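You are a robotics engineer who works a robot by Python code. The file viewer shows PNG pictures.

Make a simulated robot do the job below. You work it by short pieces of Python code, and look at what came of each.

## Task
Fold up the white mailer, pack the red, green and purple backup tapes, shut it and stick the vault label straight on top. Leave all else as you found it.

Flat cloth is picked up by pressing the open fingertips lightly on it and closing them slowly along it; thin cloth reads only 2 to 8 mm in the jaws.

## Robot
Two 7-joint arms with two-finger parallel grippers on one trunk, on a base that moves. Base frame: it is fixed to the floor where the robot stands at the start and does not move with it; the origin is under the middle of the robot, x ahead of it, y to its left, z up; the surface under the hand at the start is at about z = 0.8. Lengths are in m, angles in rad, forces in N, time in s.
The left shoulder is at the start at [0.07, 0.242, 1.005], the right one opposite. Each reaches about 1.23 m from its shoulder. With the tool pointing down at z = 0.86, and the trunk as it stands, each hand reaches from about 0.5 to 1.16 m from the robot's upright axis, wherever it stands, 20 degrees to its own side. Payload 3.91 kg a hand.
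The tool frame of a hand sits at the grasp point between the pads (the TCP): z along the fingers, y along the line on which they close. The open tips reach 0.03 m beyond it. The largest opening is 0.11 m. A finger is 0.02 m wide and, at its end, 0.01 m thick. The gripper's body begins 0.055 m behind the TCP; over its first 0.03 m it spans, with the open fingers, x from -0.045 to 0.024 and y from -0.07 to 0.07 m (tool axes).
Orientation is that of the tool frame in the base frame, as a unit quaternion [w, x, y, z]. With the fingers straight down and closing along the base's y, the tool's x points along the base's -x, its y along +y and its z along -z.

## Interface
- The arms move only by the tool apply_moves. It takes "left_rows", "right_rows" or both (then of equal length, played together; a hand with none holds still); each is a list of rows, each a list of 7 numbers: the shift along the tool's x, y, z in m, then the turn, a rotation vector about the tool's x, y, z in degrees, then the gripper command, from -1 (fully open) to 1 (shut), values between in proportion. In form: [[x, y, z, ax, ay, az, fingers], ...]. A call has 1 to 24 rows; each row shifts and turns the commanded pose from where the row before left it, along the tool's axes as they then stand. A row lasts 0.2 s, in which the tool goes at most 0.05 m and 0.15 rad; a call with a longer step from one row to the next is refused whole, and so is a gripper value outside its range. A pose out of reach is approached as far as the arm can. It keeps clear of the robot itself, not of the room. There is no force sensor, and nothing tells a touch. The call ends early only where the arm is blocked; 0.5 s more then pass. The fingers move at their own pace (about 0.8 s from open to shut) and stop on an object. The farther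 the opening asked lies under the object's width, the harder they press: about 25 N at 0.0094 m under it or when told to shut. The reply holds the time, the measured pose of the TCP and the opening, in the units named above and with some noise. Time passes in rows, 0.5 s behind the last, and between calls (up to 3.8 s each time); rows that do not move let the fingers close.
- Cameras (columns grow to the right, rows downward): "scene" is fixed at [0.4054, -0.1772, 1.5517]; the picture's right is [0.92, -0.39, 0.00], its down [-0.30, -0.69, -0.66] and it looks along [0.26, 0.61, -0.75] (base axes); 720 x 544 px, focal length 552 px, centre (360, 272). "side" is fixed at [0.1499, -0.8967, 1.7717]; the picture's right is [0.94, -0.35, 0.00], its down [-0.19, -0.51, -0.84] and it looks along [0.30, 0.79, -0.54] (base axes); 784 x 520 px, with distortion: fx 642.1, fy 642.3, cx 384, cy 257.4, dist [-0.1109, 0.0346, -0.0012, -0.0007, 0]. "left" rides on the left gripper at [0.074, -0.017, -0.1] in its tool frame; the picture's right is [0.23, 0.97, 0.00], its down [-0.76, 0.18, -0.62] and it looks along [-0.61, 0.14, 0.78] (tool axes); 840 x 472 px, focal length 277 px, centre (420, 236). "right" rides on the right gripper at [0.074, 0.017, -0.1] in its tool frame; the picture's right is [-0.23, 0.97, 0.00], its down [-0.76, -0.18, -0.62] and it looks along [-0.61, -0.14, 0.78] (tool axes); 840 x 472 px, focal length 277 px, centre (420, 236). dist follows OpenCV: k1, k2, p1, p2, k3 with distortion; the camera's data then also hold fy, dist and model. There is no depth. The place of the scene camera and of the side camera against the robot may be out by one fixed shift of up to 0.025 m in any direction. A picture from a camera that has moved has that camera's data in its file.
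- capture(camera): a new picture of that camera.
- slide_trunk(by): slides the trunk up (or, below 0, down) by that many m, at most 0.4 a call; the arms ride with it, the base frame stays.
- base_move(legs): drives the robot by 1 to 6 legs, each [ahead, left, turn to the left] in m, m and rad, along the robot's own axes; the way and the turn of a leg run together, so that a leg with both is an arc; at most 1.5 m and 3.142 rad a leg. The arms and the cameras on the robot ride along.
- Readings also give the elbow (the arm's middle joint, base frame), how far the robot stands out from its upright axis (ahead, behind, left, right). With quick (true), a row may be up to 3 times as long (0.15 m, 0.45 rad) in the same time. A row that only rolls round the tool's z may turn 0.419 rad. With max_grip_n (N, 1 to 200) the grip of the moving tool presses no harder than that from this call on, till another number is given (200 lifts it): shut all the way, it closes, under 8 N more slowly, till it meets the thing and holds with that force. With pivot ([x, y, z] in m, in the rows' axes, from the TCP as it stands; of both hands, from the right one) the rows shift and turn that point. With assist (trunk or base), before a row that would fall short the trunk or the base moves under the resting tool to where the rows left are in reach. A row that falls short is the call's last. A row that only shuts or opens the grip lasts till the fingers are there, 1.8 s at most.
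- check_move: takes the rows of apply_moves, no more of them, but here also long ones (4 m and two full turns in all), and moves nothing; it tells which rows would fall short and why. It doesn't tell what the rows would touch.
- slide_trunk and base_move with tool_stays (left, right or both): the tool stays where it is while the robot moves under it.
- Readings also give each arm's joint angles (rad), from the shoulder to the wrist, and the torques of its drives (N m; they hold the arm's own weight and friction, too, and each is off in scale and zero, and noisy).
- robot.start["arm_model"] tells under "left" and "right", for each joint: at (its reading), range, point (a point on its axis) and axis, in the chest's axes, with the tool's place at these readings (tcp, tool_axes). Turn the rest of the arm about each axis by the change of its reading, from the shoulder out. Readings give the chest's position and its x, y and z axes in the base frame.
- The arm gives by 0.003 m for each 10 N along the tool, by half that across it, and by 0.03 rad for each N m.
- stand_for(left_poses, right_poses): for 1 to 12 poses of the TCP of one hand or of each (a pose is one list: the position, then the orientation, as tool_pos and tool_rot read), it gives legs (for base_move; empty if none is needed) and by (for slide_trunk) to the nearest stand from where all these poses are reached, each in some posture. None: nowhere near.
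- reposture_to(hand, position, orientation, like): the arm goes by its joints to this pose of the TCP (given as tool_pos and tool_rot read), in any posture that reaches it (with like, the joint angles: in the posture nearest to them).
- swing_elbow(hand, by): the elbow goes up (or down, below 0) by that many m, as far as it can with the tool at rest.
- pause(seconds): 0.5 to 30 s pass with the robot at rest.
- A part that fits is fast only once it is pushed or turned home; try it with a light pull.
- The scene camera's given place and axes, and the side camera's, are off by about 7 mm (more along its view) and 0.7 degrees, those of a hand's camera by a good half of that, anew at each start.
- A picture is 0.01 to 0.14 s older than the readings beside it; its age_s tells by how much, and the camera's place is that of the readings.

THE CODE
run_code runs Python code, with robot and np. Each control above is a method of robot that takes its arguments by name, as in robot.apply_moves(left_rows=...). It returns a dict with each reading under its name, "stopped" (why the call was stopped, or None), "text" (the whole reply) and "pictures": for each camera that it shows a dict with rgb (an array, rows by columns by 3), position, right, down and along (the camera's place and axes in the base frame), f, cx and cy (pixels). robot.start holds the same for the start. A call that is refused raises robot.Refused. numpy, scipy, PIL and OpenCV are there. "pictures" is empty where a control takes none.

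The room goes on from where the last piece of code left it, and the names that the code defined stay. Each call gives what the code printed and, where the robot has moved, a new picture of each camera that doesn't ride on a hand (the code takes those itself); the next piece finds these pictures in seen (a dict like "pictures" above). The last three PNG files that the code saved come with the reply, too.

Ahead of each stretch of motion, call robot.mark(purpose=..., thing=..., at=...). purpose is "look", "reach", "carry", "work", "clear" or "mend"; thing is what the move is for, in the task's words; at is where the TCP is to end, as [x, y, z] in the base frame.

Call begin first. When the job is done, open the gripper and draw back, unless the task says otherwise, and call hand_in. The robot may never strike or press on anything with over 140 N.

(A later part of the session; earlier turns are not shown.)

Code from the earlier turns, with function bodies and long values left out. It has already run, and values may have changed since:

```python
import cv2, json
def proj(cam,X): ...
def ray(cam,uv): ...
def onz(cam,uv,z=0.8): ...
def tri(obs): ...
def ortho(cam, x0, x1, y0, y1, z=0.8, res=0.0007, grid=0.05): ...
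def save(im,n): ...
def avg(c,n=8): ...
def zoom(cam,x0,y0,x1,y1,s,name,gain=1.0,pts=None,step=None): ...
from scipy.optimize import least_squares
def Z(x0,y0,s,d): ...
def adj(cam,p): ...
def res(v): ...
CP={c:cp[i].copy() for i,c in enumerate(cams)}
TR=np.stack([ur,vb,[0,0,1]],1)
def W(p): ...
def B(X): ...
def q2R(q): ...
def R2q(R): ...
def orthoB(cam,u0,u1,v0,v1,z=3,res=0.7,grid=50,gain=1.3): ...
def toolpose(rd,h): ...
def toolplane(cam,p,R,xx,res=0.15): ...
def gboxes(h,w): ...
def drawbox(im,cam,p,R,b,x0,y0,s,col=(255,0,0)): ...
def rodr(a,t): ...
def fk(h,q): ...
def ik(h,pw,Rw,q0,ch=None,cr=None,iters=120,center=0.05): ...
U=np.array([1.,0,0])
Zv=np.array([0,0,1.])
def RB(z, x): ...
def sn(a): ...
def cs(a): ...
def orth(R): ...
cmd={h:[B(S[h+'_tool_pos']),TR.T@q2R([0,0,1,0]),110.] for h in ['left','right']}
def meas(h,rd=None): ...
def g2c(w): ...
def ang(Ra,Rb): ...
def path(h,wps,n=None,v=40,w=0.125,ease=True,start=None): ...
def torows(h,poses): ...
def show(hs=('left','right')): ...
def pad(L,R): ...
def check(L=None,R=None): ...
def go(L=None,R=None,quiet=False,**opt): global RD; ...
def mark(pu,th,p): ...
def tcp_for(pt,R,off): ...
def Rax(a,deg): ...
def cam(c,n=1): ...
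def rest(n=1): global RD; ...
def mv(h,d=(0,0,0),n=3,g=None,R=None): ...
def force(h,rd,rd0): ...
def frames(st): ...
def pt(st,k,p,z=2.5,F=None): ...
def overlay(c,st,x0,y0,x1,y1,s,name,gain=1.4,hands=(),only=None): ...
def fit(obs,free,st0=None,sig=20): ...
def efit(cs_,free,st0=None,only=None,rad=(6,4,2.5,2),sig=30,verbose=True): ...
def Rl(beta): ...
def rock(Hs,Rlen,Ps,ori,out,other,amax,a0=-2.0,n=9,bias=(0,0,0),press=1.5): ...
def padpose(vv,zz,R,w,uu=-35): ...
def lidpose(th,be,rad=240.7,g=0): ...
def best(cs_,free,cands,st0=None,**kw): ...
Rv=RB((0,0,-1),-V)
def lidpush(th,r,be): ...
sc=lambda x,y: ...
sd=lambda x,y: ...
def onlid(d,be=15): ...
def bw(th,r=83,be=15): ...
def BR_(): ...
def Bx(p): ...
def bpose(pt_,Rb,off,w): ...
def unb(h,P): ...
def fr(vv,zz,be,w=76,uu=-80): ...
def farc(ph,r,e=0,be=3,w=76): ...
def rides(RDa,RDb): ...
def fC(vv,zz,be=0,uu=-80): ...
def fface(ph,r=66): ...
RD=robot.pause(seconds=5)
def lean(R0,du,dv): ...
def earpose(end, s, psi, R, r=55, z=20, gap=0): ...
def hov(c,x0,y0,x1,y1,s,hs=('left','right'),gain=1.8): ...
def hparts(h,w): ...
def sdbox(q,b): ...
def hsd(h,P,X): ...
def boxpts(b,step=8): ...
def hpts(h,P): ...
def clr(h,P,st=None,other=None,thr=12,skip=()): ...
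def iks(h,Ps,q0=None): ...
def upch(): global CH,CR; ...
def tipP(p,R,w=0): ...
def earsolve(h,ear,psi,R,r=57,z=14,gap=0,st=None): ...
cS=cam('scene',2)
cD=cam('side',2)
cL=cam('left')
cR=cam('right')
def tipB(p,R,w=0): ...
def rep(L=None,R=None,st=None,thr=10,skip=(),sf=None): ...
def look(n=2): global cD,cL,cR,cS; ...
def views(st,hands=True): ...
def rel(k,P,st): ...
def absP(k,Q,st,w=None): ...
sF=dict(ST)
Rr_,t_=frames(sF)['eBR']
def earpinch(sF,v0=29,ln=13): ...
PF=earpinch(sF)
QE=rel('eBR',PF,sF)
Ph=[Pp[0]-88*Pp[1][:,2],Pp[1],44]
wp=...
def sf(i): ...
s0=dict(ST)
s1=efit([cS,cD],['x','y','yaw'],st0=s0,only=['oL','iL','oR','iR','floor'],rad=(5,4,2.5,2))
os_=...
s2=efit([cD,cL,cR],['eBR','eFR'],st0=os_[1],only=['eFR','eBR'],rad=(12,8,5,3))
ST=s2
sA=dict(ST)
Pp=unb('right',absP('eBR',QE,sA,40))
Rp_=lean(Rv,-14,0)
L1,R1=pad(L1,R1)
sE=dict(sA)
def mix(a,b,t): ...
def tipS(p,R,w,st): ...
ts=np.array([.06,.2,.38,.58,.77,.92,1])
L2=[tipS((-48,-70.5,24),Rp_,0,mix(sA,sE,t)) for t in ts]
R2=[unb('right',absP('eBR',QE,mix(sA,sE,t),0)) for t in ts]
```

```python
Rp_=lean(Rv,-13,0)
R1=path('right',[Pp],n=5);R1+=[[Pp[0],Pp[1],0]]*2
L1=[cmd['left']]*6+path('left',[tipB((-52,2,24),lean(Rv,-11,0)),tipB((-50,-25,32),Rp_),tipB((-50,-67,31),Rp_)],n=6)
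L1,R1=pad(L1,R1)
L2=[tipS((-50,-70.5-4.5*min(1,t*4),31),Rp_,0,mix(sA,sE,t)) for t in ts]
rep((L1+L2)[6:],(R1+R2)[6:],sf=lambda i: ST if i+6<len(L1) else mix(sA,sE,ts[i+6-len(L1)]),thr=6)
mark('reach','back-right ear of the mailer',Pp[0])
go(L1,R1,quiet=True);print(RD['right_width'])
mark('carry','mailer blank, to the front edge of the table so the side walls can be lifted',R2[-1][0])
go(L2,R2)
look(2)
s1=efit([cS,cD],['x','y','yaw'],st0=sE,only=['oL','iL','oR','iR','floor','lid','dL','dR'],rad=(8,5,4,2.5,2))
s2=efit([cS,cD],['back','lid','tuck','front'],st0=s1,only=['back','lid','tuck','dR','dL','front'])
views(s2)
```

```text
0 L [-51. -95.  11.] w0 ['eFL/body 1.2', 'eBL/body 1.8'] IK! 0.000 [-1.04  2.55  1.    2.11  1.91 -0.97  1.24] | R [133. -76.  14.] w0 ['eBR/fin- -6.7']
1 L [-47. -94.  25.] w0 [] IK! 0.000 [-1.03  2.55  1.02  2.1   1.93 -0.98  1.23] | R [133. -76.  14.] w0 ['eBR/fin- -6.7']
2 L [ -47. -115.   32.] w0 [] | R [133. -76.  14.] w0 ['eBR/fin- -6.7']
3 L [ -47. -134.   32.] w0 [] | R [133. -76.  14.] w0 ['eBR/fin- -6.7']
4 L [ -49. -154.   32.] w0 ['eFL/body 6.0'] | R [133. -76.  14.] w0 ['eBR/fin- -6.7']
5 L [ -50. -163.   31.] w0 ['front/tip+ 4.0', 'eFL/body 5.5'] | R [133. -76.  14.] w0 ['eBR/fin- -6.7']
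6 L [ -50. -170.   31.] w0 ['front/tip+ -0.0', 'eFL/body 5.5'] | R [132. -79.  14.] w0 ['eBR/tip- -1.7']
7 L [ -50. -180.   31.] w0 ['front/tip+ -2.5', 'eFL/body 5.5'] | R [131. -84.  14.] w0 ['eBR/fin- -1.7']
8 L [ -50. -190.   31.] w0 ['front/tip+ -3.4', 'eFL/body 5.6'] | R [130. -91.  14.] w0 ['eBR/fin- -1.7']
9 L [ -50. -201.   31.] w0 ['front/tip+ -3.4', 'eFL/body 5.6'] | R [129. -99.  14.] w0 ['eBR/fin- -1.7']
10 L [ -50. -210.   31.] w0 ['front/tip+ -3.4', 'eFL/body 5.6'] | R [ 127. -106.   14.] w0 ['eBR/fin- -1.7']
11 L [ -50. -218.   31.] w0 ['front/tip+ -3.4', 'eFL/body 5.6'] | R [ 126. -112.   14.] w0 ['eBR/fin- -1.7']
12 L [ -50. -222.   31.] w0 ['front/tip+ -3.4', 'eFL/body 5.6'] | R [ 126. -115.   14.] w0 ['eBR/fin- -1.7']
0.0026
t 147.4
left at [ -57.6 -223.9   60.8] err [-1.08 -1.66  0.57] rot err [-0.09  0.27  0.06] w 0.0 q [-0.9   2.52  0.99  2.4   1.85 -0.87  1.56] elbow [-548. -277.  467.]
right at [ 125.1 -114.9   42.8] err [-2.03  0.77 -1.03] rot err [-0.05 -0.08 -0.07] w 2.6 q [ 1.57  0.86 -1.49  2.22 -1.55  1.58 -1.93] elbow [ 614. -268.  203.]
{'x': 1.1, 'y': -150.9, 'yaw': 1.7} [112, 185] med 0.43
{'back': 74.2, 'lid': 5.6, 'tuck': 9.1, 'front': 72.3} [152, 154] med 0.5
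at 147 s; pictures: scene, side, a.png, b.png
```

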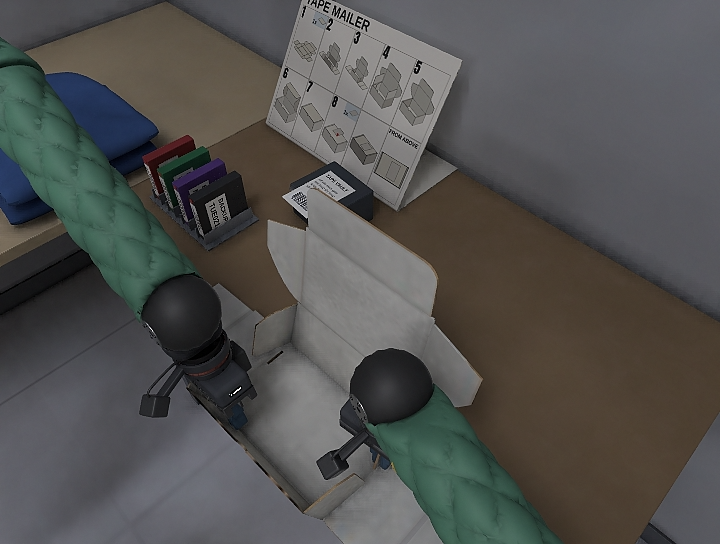

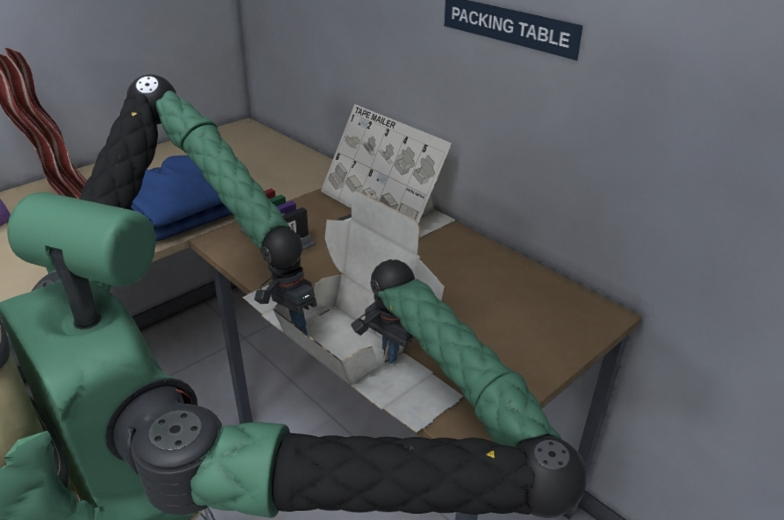

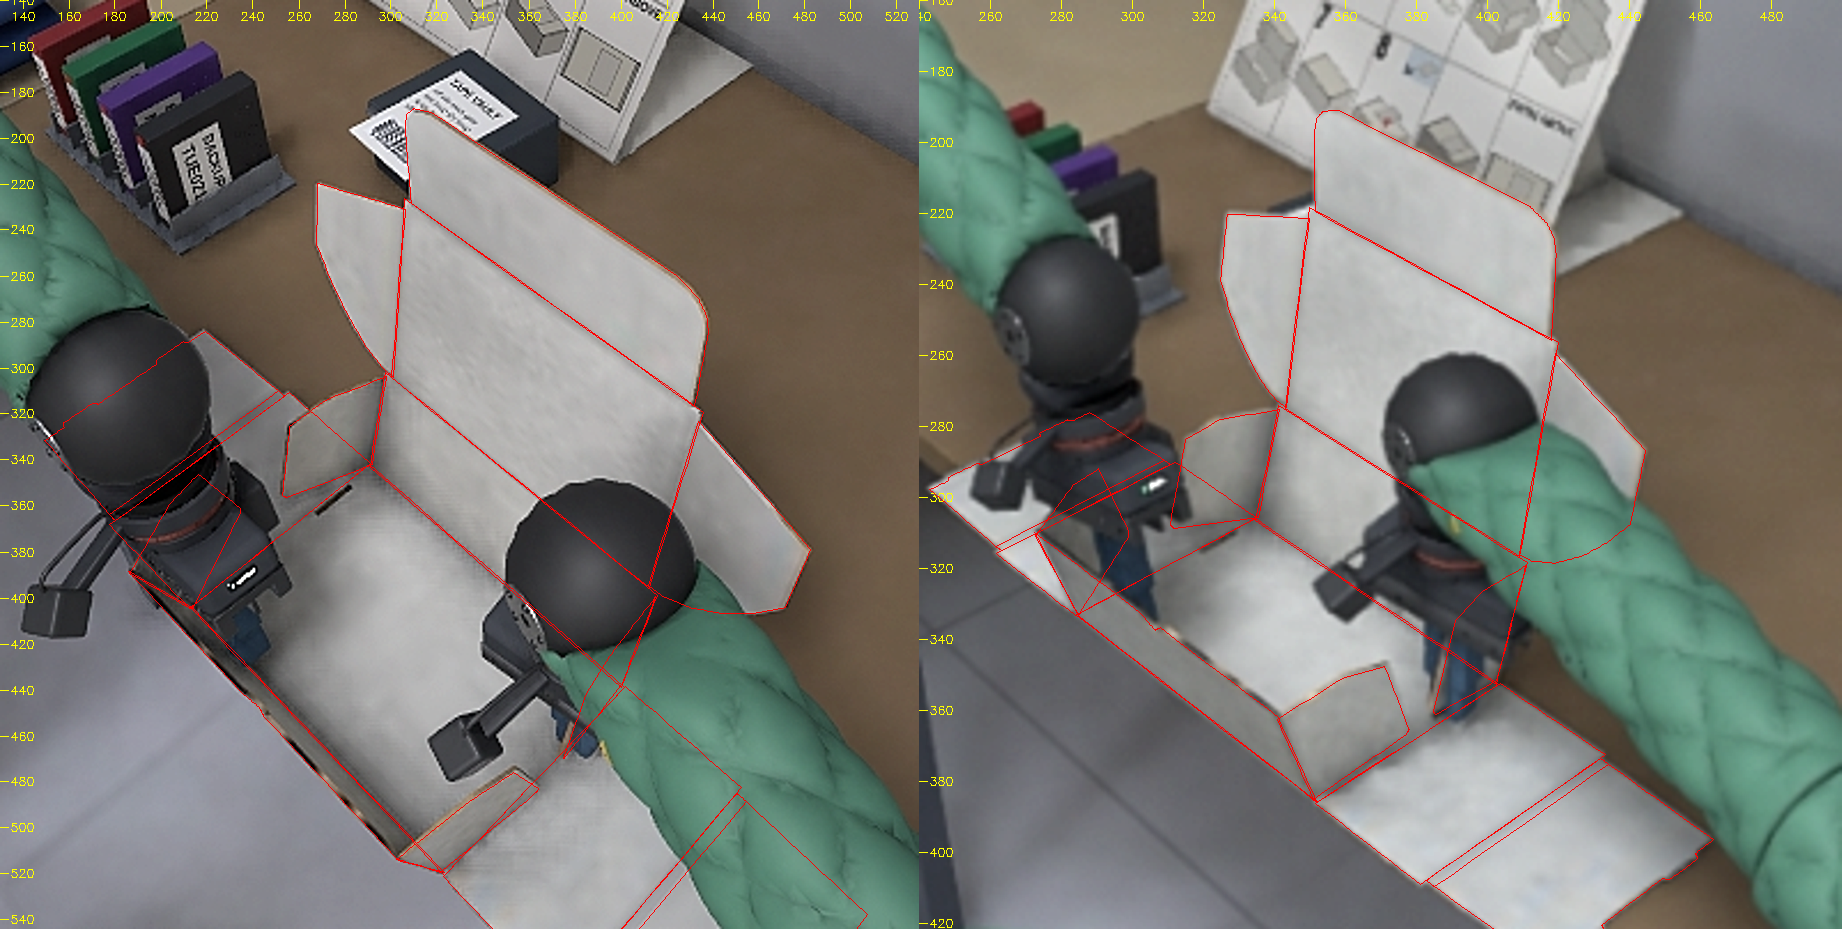

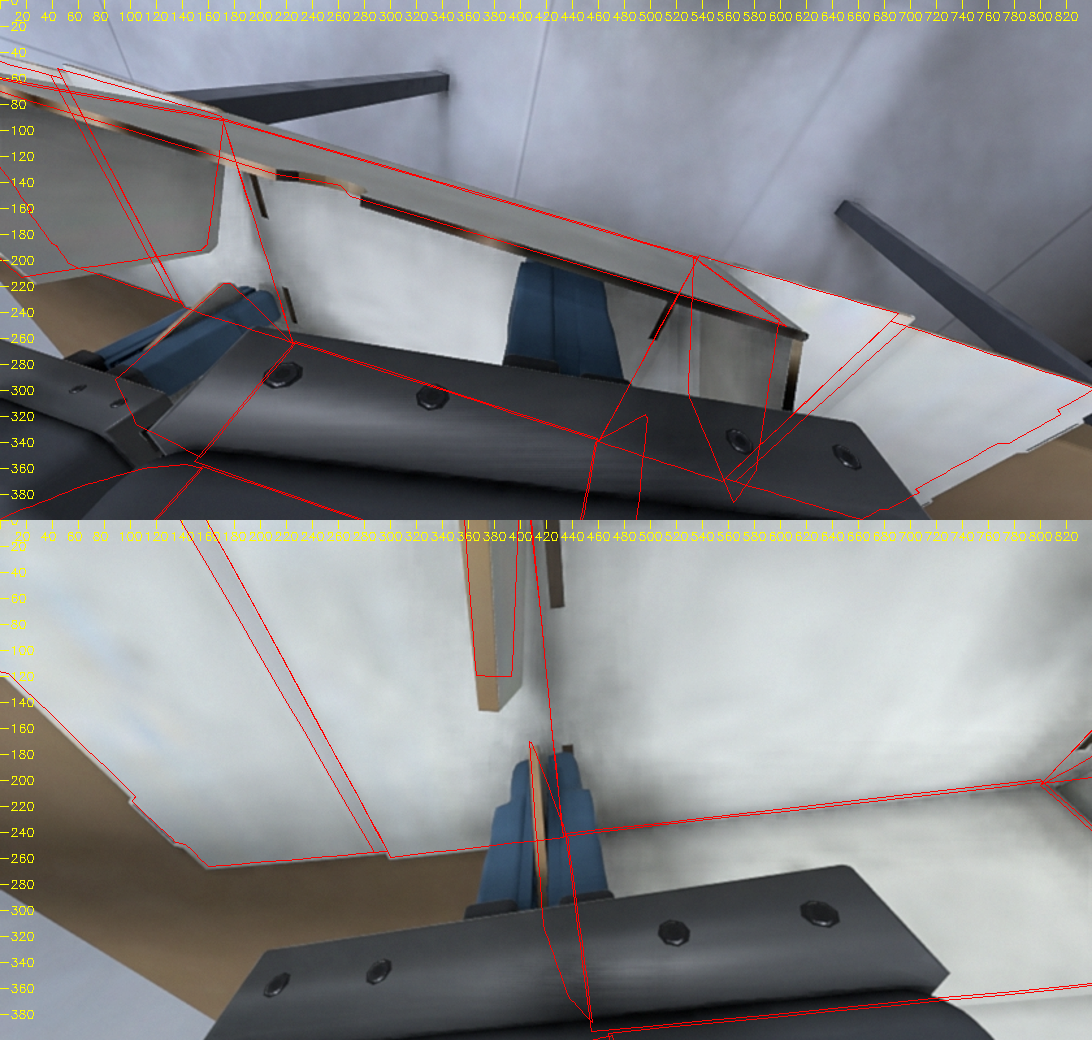

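```python
ST=s2;ST.update(tuck=11)
def fov(c,h,x0,y0,x1,y1,s,gain=2.2):
    a=zoom(c,x0,y0,x1,y1,s,None,gain);p,R,w=meas(h)
    for k,b in hparts(h,w).items():
        if k[:3] in ('tip','fin') or k=='body': drawbox(a,c,W(p),TR@R,b,x0,y0,s,(0,255,255))
    return a
save(np.hstack([fov(cL,'left',340,150,520,320,5),fov(cR,'right',340,150,520,320,5)]),'a.png')
save(np.vstack([fov(cL,'left',0,150,840,472,1.6),fov(cR,'right',0,150,840,472,1.6)]),'b.png')
print(CP)
```

```text
{'scene': array([-0.0025, -0.0191,  0.0065, -0.0032,  0.0016,  0.002 ]), 'side': array([ 0.0012, -0.0187,  0.0007, -0.004 , -0.007 , -0.0021]), 'left': array([ 0.0008,  0.0003,  0.    , -0.0047, -0.0012,  0.0011]), 'right': array([-0.0007,  0.0001, -0.0001, -0.0008,  0.001 , -0.0009])}
at 147 s; pictures: a.png, b.png
```

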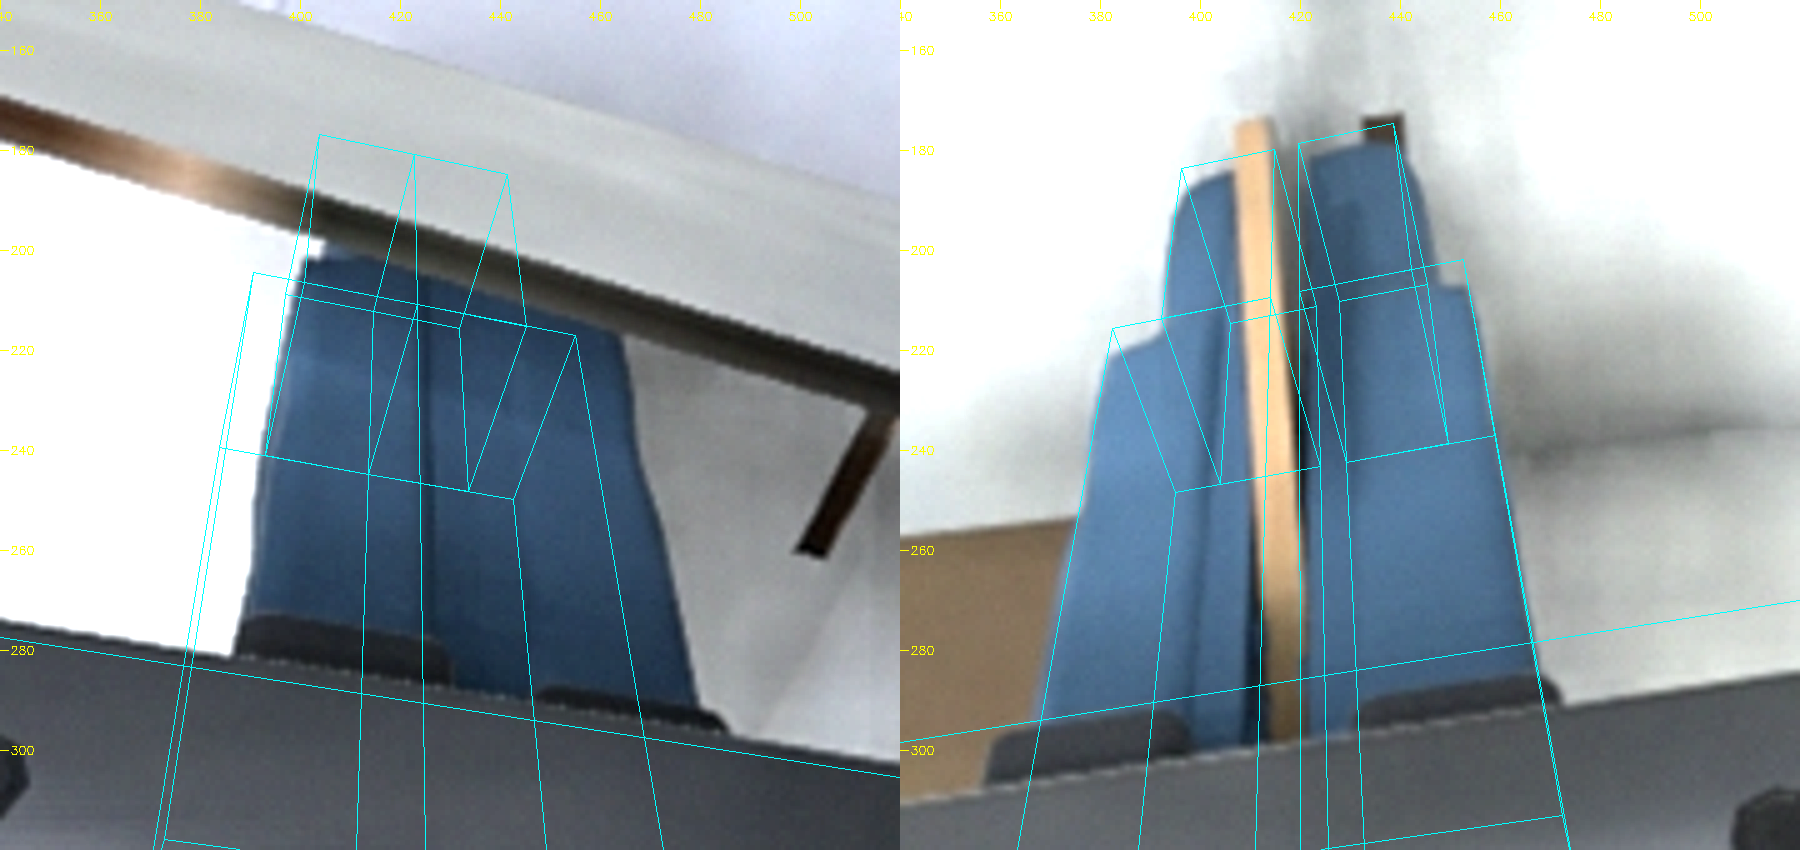

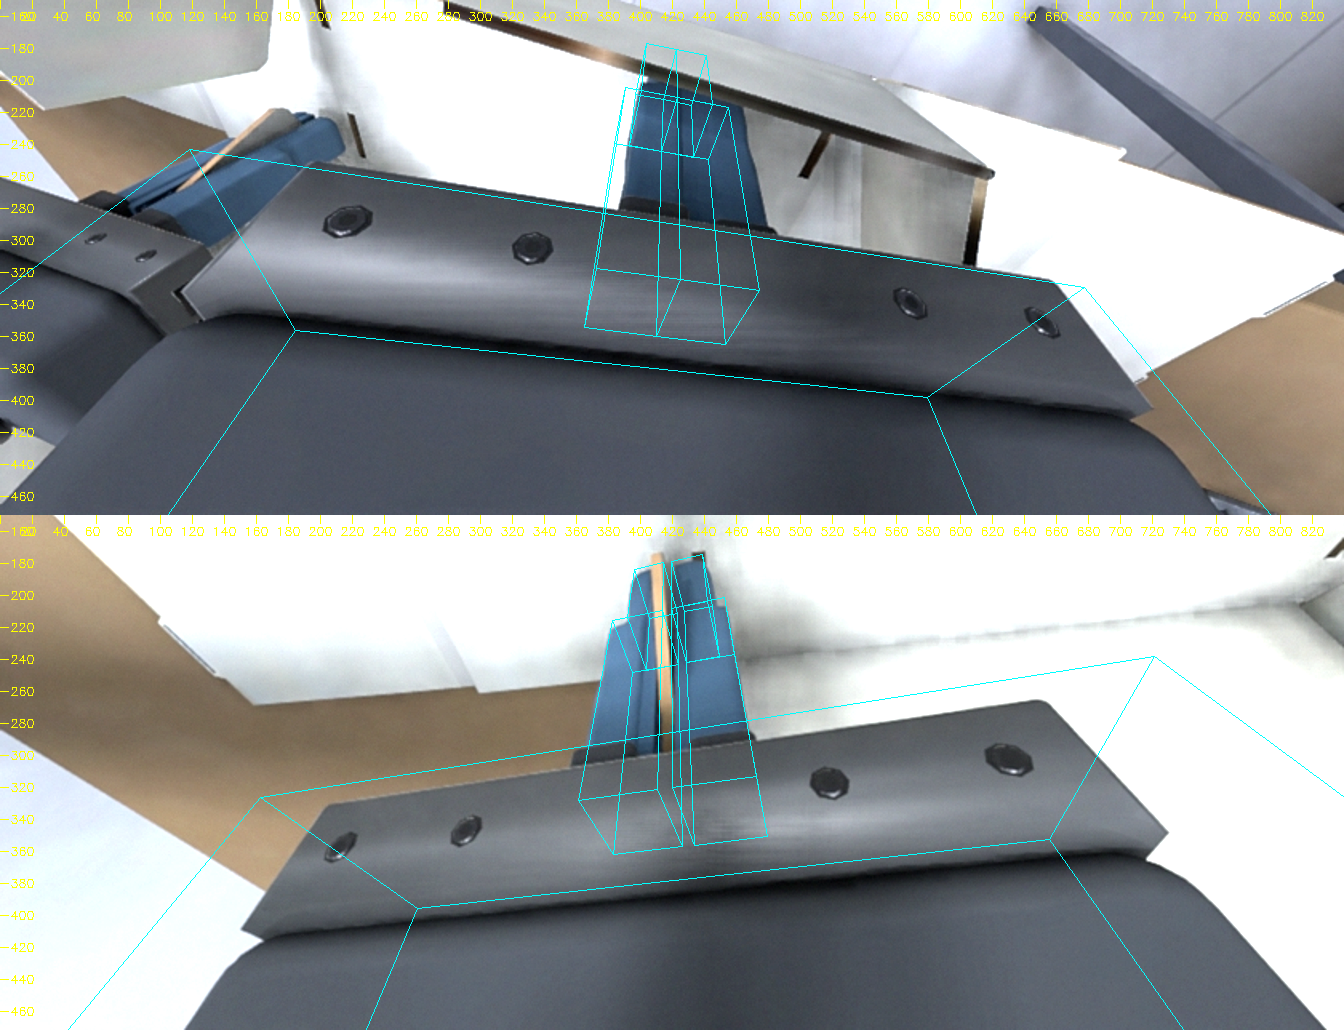

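```python
def incam(h,c,rd=None):
    rd=rd or RD;p=np.array(rd[h+'_tool_pos']);R=q2R(rd[h+'_tool_rot'])
    return dict(position=R.T@(c['position']-p),right=R.T@c['right'],down=R.T@c['down'],along=R.T@c['along'],f=c['f'],cx=c['cx'],cy=c['cy'])
NOM={}
for h,s in (('left',-1),('right',1)):
    k=incam(h,cL if h=='left' else cR);print(h,{a:np.round(k[a],4) for a in ('position','right','down','along')});NOM[h]=k
def cen(c,x,y,r=11):
    g=c['rgb'].astype(float).mean(2)[y-r:y+r+1,x-r:x+r+1];m=np.clip(np.median(g)*0.72-g,0,None);m=(m>0)*1.0
    from scipy.ndimage import binary_fill_holes,binary_closing
    m=binary_fill_holes(binary_closing(m,iterations=2));yy,xx=np.nonzero(m);return (x-r+xx.mean()+.5,y-r+yy.mean()+.5)
FL=[cen(cL,*p,r=18) for p in ((218,289),(332,305),(568,339),(651,351))];FR=[cen(cR,*p,r=18) for p in ((213,357),(291,347),(518,317),(630,303))]
print(np.round(FL,1),np.round(FR,1))
obsH={'left':FL+[(195.5,251),(658,323),(115.5,332),(719.5,405),(430,176.5)],'right':FR+[(205,330.5),(653,265.5),(152,409),(730,348),(417,181.5)]}
def fH(x):
    y1,y2,z0,yc,zc,yd,zd,xs=x[12:];P=np.array([(xs,-y2,z0),(xs,-y1,z0),(xs,y1,z0),(xs,y2,z0),(xs,-yc,zc),(xs,yc,zc),(xs,-yd,zd),(xs,yd,zd),(9.3,0,29.5)])/1000
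    r=[]
    for i,h in enumerate(('left','right')):
        c=adj(NOM[h],x[6*i:6*i+6]*1e-3);r+=list(((proj(c,P)-np.array(obsH[h]))*np.array([1,1,1,1,.5,.5,.5,.5,1])[:,None]).ravel()/0.6)+list(x[6*i:6*i+3]/2.5)+list(x[6*i+3:6*i+6]/5)
    return np.r_[r,(xs-23)/2,(zc+56)/3]
s=least_squares(fH,np.r_[np.zeros(12),28,52,-65,58,-55,66,-75,24]);print(s.x.round(1),np.abs(s.fun).max().round(1));HC={'left':s.x[:6]*1e-3,'right':s.x[6:12]*1e-3}
```

```text
left {'position': array([ 0.0751, -0.0166, -0.0995]), 'right': array([0.227 , 0.9739, 0.0012]), 'down': array([-0.7603,  0.1779, -0.6247]), 'along': array([-0.6087,  0.1408,  0.7808])}
right {'position': array([ 0.0744,  0.0162, -0.1003]), 'right': array([-0.2271,  0.9739, -0.002 ]), 'down': array([-0.7611, -0.1787, -0.6235]), 'along': array([-0.6077, -0.14  ,  0.7819])}
[[217.8 288.2]
 [333.  305.4]
 [569.  341.2]
 [650.9 351.9]] [[214.2 356.7]
 [291.8 347.4]
 [518.4 317.6]
 [630.6 303.1]]
[ -4.5  -2.6  -0.7   5.6   2.6  -2.3   1.    1.2   0.4   6.9  -4.4   3.9  25.8  46.9 -66.2  55.7 -57.6  55.8 -76.6  23.2] 1.9
at 147 s; pictures: none, as the robot has not moved
```

```python
def cm(c): return np.stack([c['right'],c['down'],c['along']],1)
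NOMX={}
for h,s_ in (('left',-1),('right',1)):
    al=np.array([-74,-s_*17,95.]);al/=np.linalg.norm(al);ri=np.array([-s_*17,74,0.]);ri/=np.linalg.norm(ri)
    NOMX[h]=(np.array([.074,s_*.017,-.1]),np.stack([ri,np.cross(al,ri),al],1));print(np.round(NOMX[h][1].T,3))
CALH={h:adj(NOM[h],HC[h]) for h in NOM}
def fixh(h,c):
    p0,M0=NOMX[h];Rt=cm(c)@M0.T;pt_=c['position']-Rt@p0;k=CALH[h];c=dict(c)
    c['position']=pt_+Rt@k['position'];c['tool']=(B(pt_),TR.T@Rt)
    for a in ('right','down','along'): c[a]=Rt@k[a]
    return c
def cam(c,n=1):
    p=avg(c,n) if n>1 else robot.capture(camera=c)['pictures'][c]
    return adj(p,CP[c]) if c in ('scene','side') else fixh(c,p)
T_=[cam('left')['tool'][0] for i in range(6)];print(np.round(T_,1),cmd['left'][0])
look(3)
for cs_ in ([cL],[cR],[cL,cR]):
    efit(cs_,['x','y','yaw'],st0=ST,only=['oL','iL','oR','iR','floor'],rad=(10,7,4,3))
views(ST)
```

```text
[[ 0.224  0.975  0.   ]
 [-0.761  0.175 -0.624]
 [-0.608  0.14   0.781]]
[[-0.224  0.975  0.   ]
 [-0.761 -0.175 -0.624]
 [-0.608 -0.14   0.781]]
[[ -58.  -224.9   60.2]
 [ -58.  -224.9   60.2]
 [ -58.  -224.9   60.2]
 [ -58.  -224.9   60.2]
 [ -58.  -224.9   60.2]
 [ -58.  -224.9   60.2]] [ -56.4864 -222.1976   60.2311]
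{'x': -5.0, 'y': -149.6, 'yaw': 1.6} [89] med 0.67
{'x': 5.6, 'y': -147.7, 'yaw': 1.3} [30] med 0.23
{'x': 6.2, 'y': -149.3, 'yaw': 1.7} [76, 29] med 0.68
at 147 s; pictures: a.png, b.png
```

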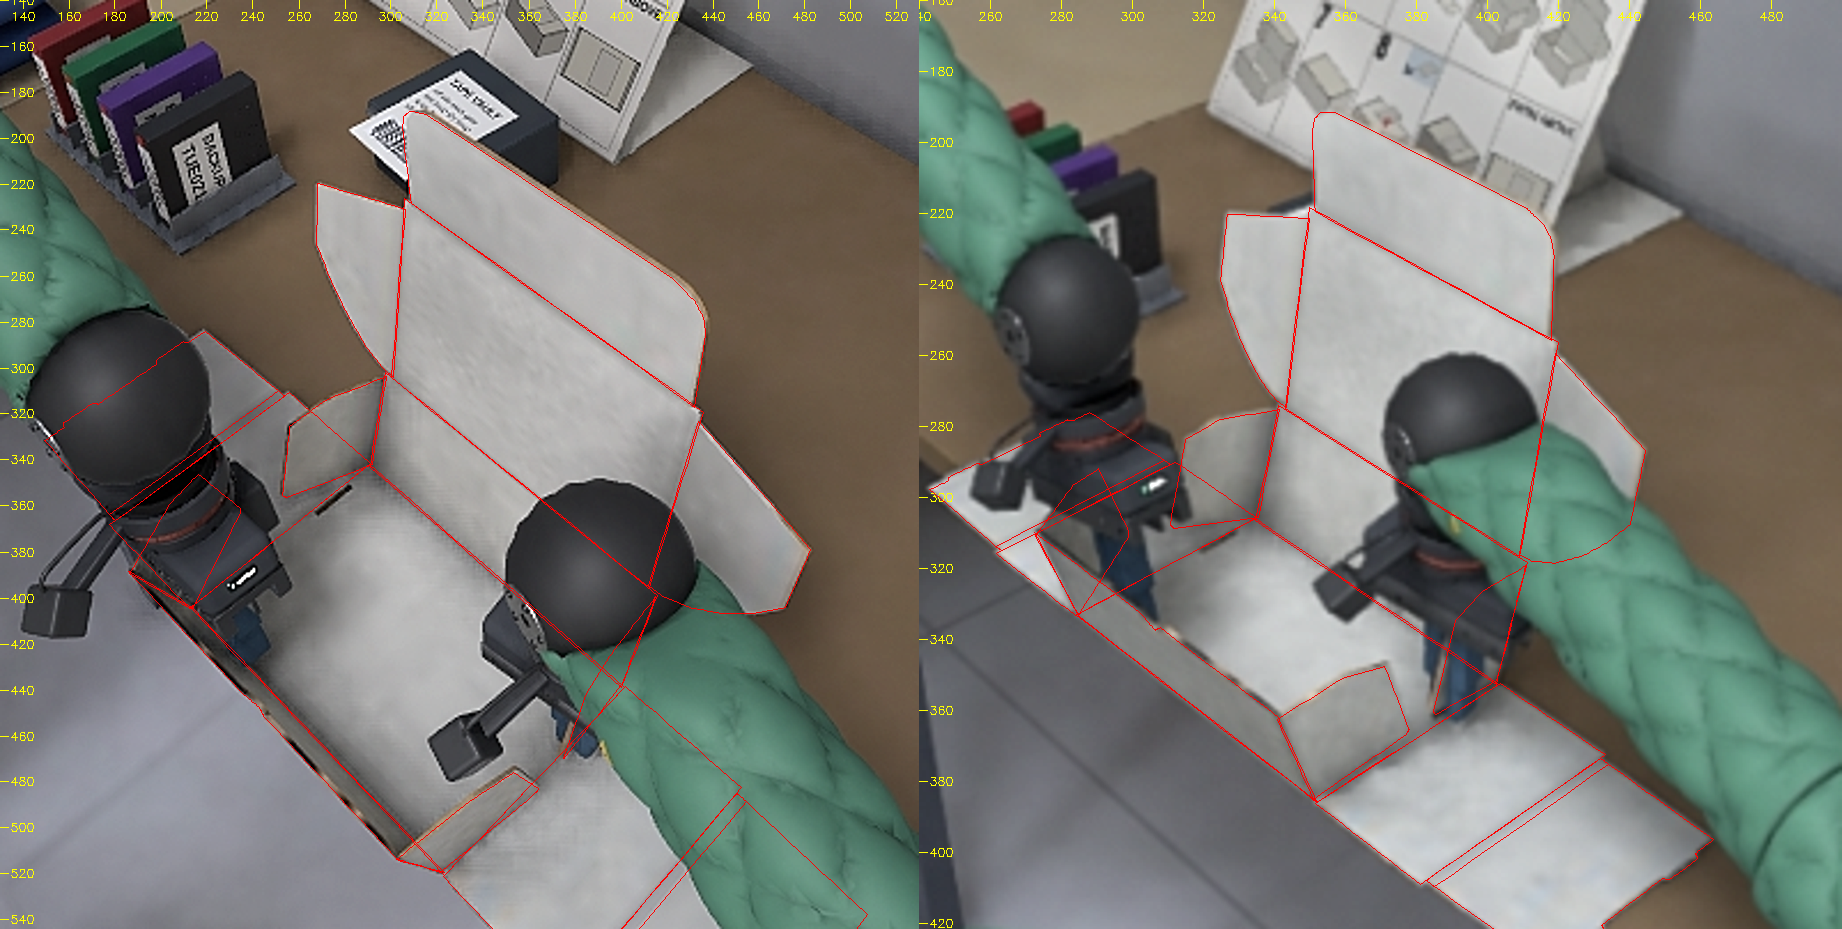

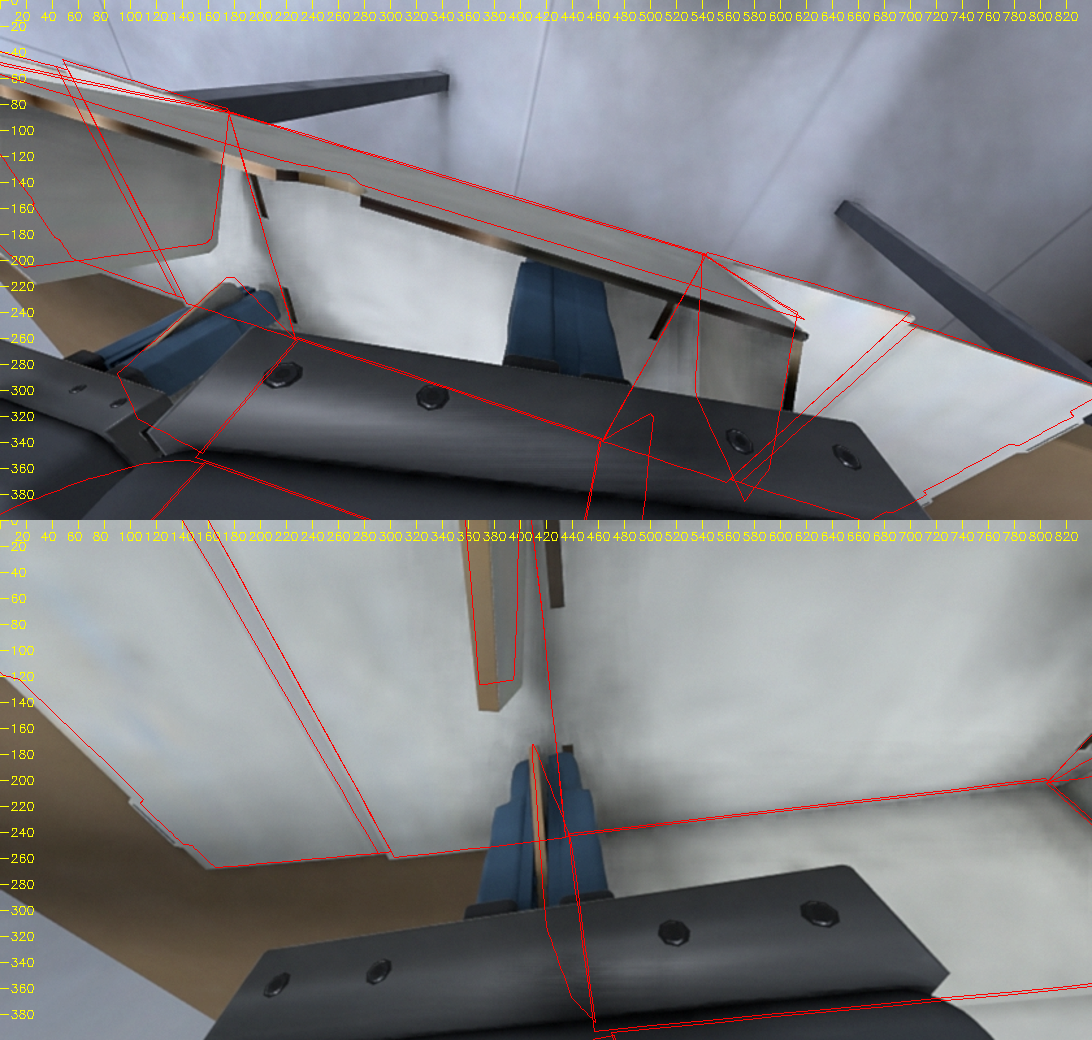

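```python
ST.update(x=0.8,y=-150.2,yaw=1.6,eBR=82.5,eBL=77,eFL=72,eFR=78)
def rotabout(P,c,ax,a):
    Q=Rax(ax,a);return [c+Q@(P[0]-c),Q@P[1],P[2]]
hb=Bx((0,77.5,1.5));axu=BR_()@U
Rr=[rotabout(cmd['right'],hb,axu,a) for a in (1.2,3.6,6.2,8.8,10.6,11.3)]
Pq=Rr[-1];print(clr('right',[Pq[0]+[-1.5,.7,-1],Pq[1],3],dict(ST,back=85.4,front=79),thr=12))
Rr+=[[Pq[0]+[0,0,-2],Pq[1],0],[Pq[0]+[0,0,-3.5],Pq[1],0]]
Rr=[cmd['right']]*2+Rr
R38=lean(Rv,-38,0)
L=path('left',[tipB((-54,-60,45),lean(Rv,-13,0)),tipB((-70,-58,95),lean(Rv,-14,0)),tipB((-125,-60,116),lean(Rv,-18,0)),tipB((-230,-63,92),lean(Rv,-28,0)),tipB((-342,-64,14),R38)],n=12)
rep(L,Rr,sf=lambda i:dict(ST,front=79,back=min(85,74+max(0,i-2)*2.3)),thr=10)
```

```text
['floor/tip+ -1.5', 'front/cam 9.7', 'eFR/body 8.5', 'eBR/fin+ -0.3', 'oR/tip- -1.5', 'table 1.2']
0 L [ -52. -212.   47.] w0 [] | R [ 126. -115.   14.] w0 ['eBR/fin+ -3.1']
1 L [ -61. -210.   83.] w0 [] | R [ 126. -115.   14.] w0 ['eBR/fin+ -3.1']
2 L [ -81. -211.  105.] w0 [] | R [ 126. -115.   13.] w0 ['floor/tip+ 9.6', 'eBR/fin+ -3.0', 'oR/tip- 9.0']
3 L [-116. -213.  116.] w0 [] | R [ 126. -115.   11.] w0 ['floor/tip+ 7.2', 'eBR/fin+ -2.9', 'oR/tip- 6.7', 'table 9.6']
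4 L [-149. -215.  114.] w0 [] | R [ 126. -116.    9.] w0 ['floor/tip+ 4.7', 'eBR/fin+ -2.9', 'oR/tip- 4.3', 'table 7.2']
5 L [-183. -217.  107.] w0 [] | R [ 126. -116.    7.] w0 ['floor/tip+ 2.1', 'eBR/fin+ -2.8', 'oR/tip- 2.0', 'table 4.6']
6 L [-215. -219.   96.] w0 [] | R [ 126. -116.    5.] w0 ['floor/tip+ 0.4', 'eFR/body 9.1', 'eBR/fin+ -2.9', 'oR/tip- 0.3', 'table 2.9']
7 L [-245. -220.   85.] w0 [] | R [ 126. -116.    5.] w0 ['floor/tip+ -0.3', 'eFR/body 7.9', 'eBR/fin+ -3.1', 'oR/tip- -0.3', 'table 2.2']
8 L [-274. -222.   69.] w0 [] | R [ 126. -116.    3.] w0 ['floor/tip+ -2.2', 'front/cam 8.5', 'eFR/body 7.4', 'eBR/fin+ -3.1', 'oR/tip- -2.3', 'table 0.2']
9 L [-302. -223.   49.] w0 [] | R [ 126. -116.    1.] w0 ['floor/tip+ -3.0', 'front/cam 7.1', 'eFR/body 7.1', 'eBR/fin+ -3.2', 'oR/tip- -3.7', 'table -1.3']
10 L [-328. -223.   25.] w0 [] | R [ 126. -116.    1.] w0 ['floor/tip+ -3.0', 'front/cam 7.1', 'eFR/body 7.1', 'eBR/fin+ -3.2', 'oR/tip- -3.7', 'table -1.3']
11 L [-339. -224.   14.] w0 [] | R [ 126. -116.    1.] w0 ['floor/tip+ -3.0', 'front/cam 7.1', 'eFR/body 7.1', 'eBR/fin+ -3.2', 'oR/tip- -3.7', 'table -1.3']
at 147 s; pictures: none, as the robot has not moved
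```

```python
mark('reach','left side wall of the mailer (right hand holds the back wall up)',L[-1][0])
go(L,Rr)
look(3)
s0=dict(ST,front=79,back=85)
s1=efit([cS,cD],['x','y','yaw'],st0=s0,only=['oL','iL','oR','iR','floor'],rad=(5,4,2.5,2))
s2=efit([cS,cD],['back','lid','tuck','front','eFL','eBL'],st0=s1,only=['back','lid','tuck','dR','dL','front','eFL','eBL'])
views(s2)
```

```text
t 151.0
left at [-357.9 -225.6   36.2] err [-0.2  -1.4  -1.44] rot err [-0.11  0.04 -0.25] w 0.0 q [-0.85  1.56  0.83  2.36  2.04 -1.1   0.68] elbow [-799. -615.  196.]
right at [ 124.2 -121.    34. ] err [-3.12  2.06  3.6 ] rot err [-1.38 -0.08 -0.16] w 2.6 q [ 1.56  0.89 -1.51  2.31 -1.74  1.53 -1.88] elbow [ 625. -278.  199.]
{'x': -1.6, 'y': -148.5, 'yaw': -0.4} [79, 133] med 0.26
{'back': 84.4, 'lid': 5.1, 'tuck': 8.2, 'front': 72.8, 'eFL': 70.4, 'eBL': 77.1} [224, 198] med 0.49
at 151 s; pictures: scene, side, a.png, b.png
```

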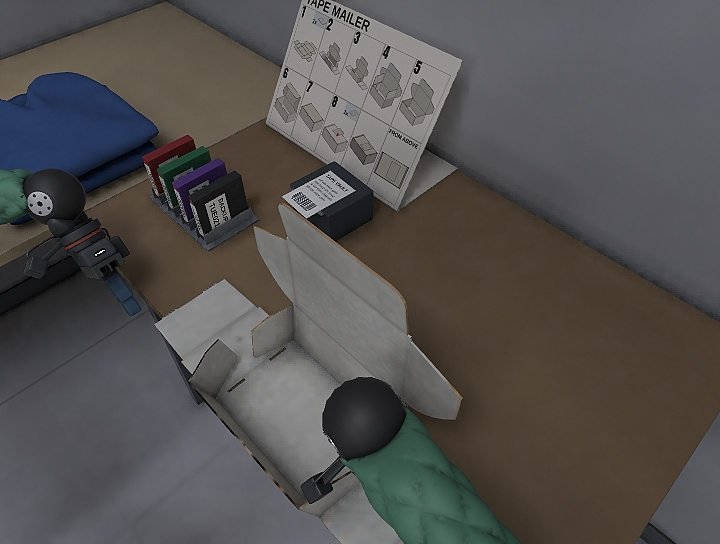

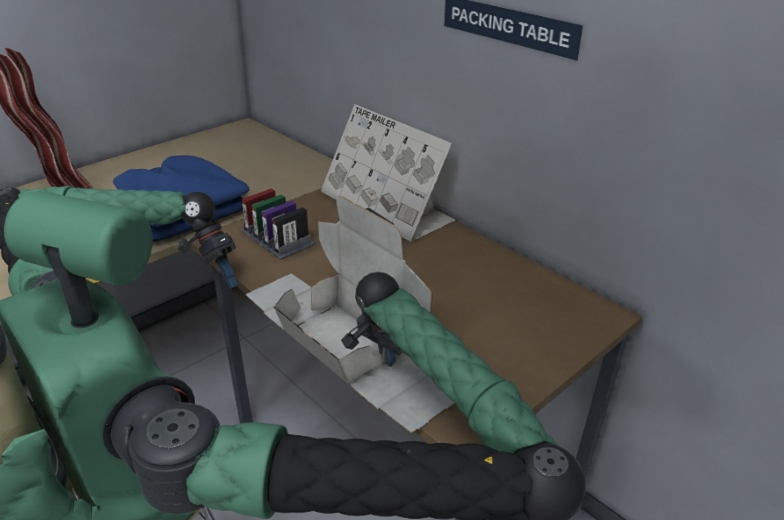

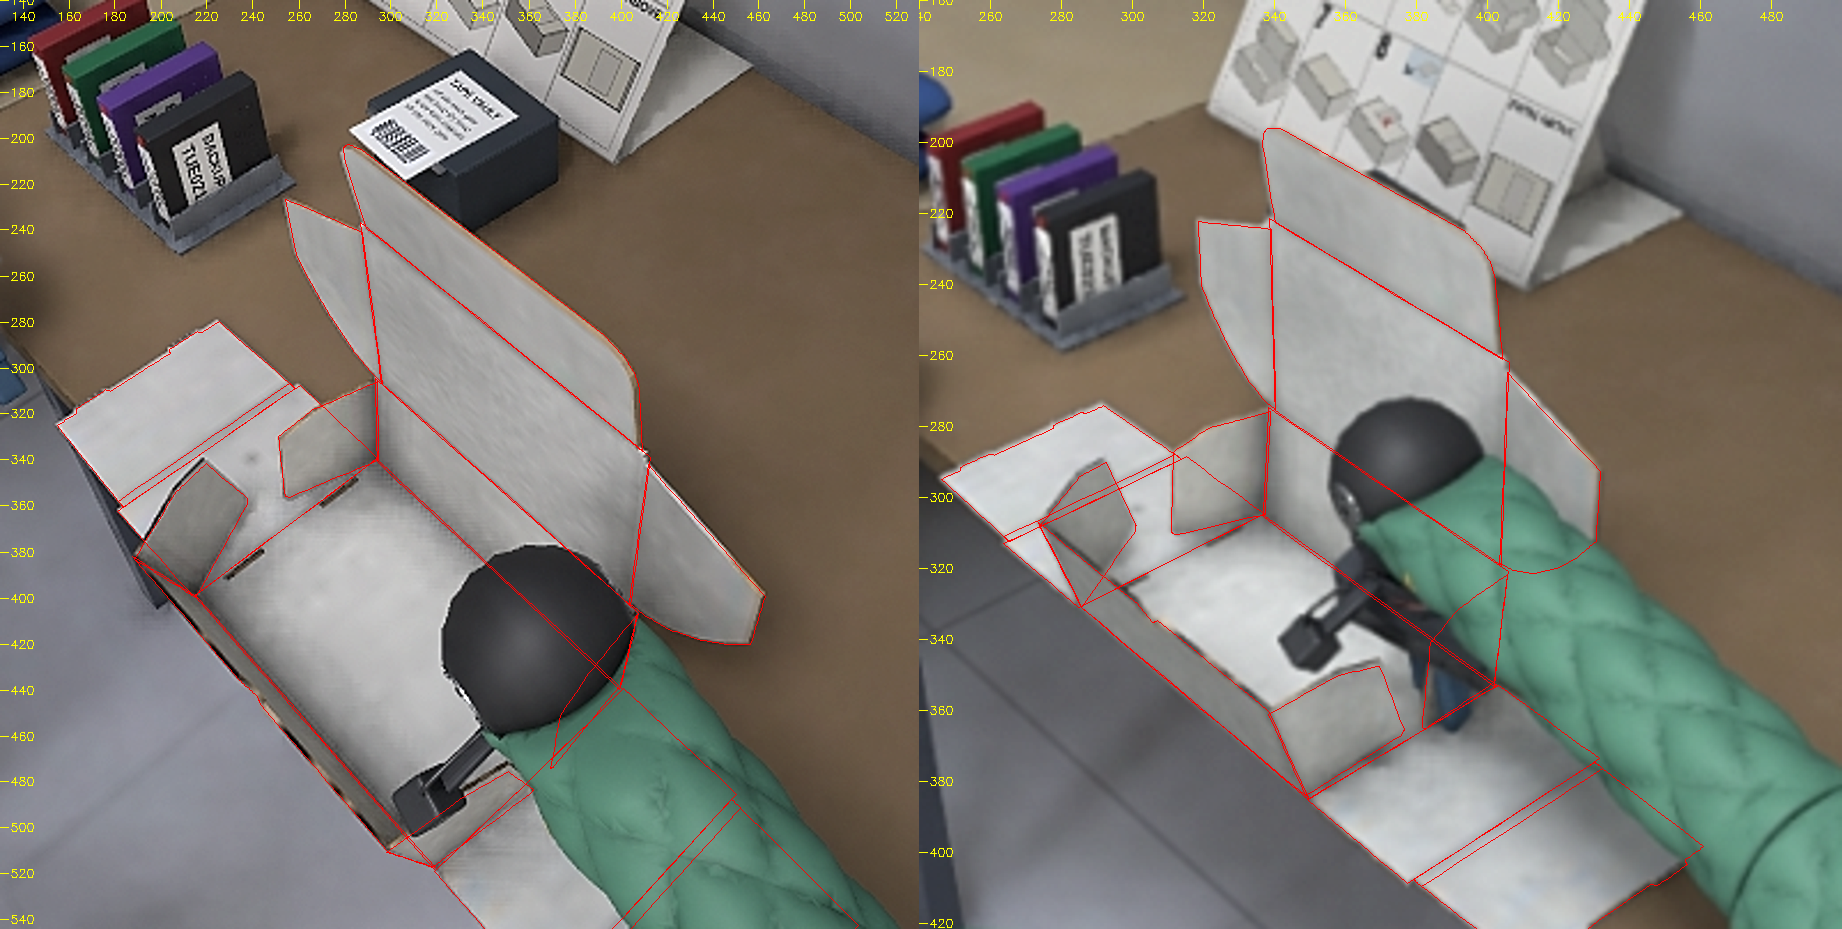

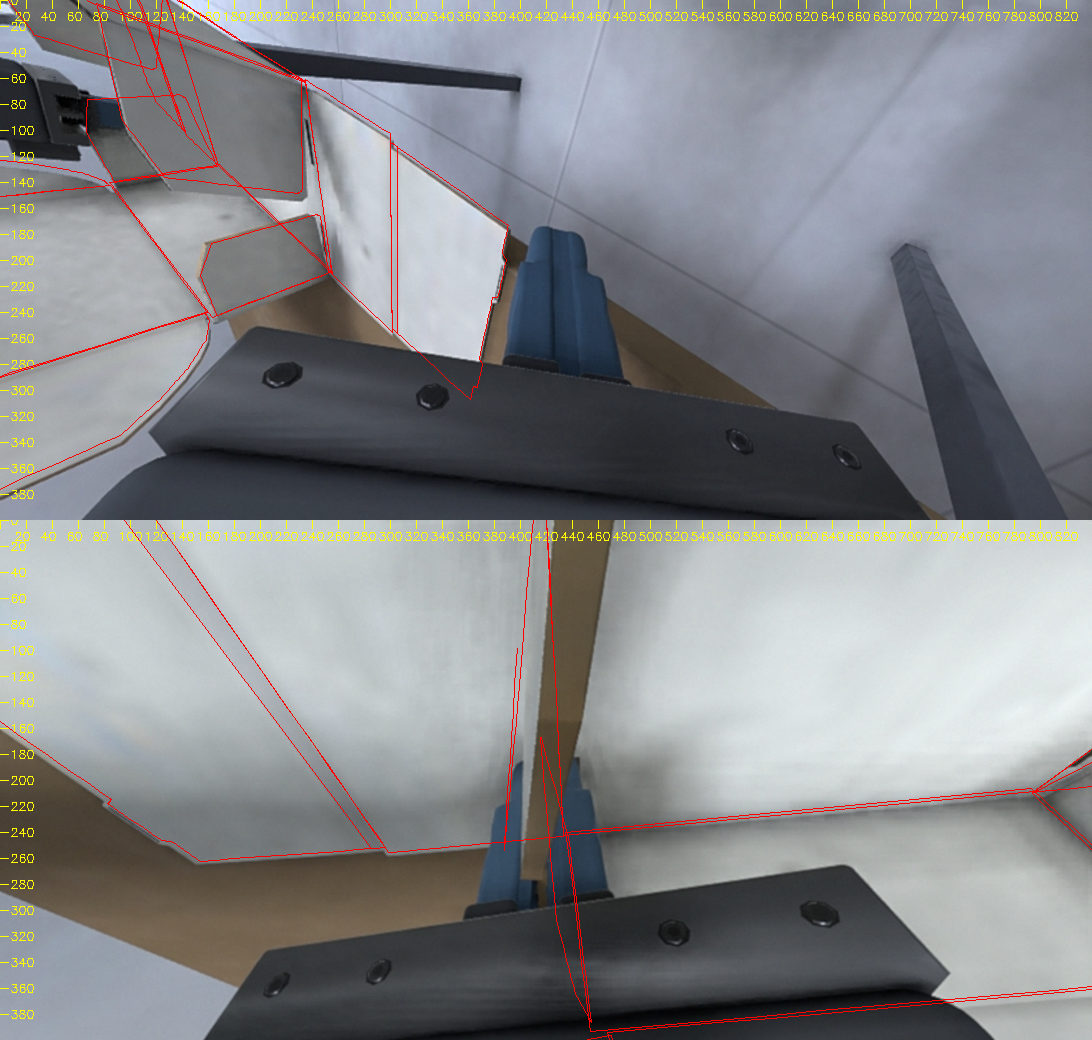

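```python
ST=s2
a=zoom(cL,330,130,480,290,6,None,1.3)
for v_,col in ((-197,(0,255,0)),(-205,(0,255,255))):
    uv=proj(cL,W(np.array([[u,v_,0] for u in np.linspace(-420,-250,30)])));cv2.polylines(a,[((uv-[330,130])*6).round().astype(np.int32)],False,col,1)
b=overlay(cL,ST,330,130,480,290,6,None,gain=1.0,only=['iL'])
save(np.hstack([a,b]),'a.png')
print(cL['tool'][0],B(cL['position']))
```

```text
[-358.281  -226.7749   35.9804] [-402.8616 -298.2624  126.9433]
at 151 s; pictures: a.png
```

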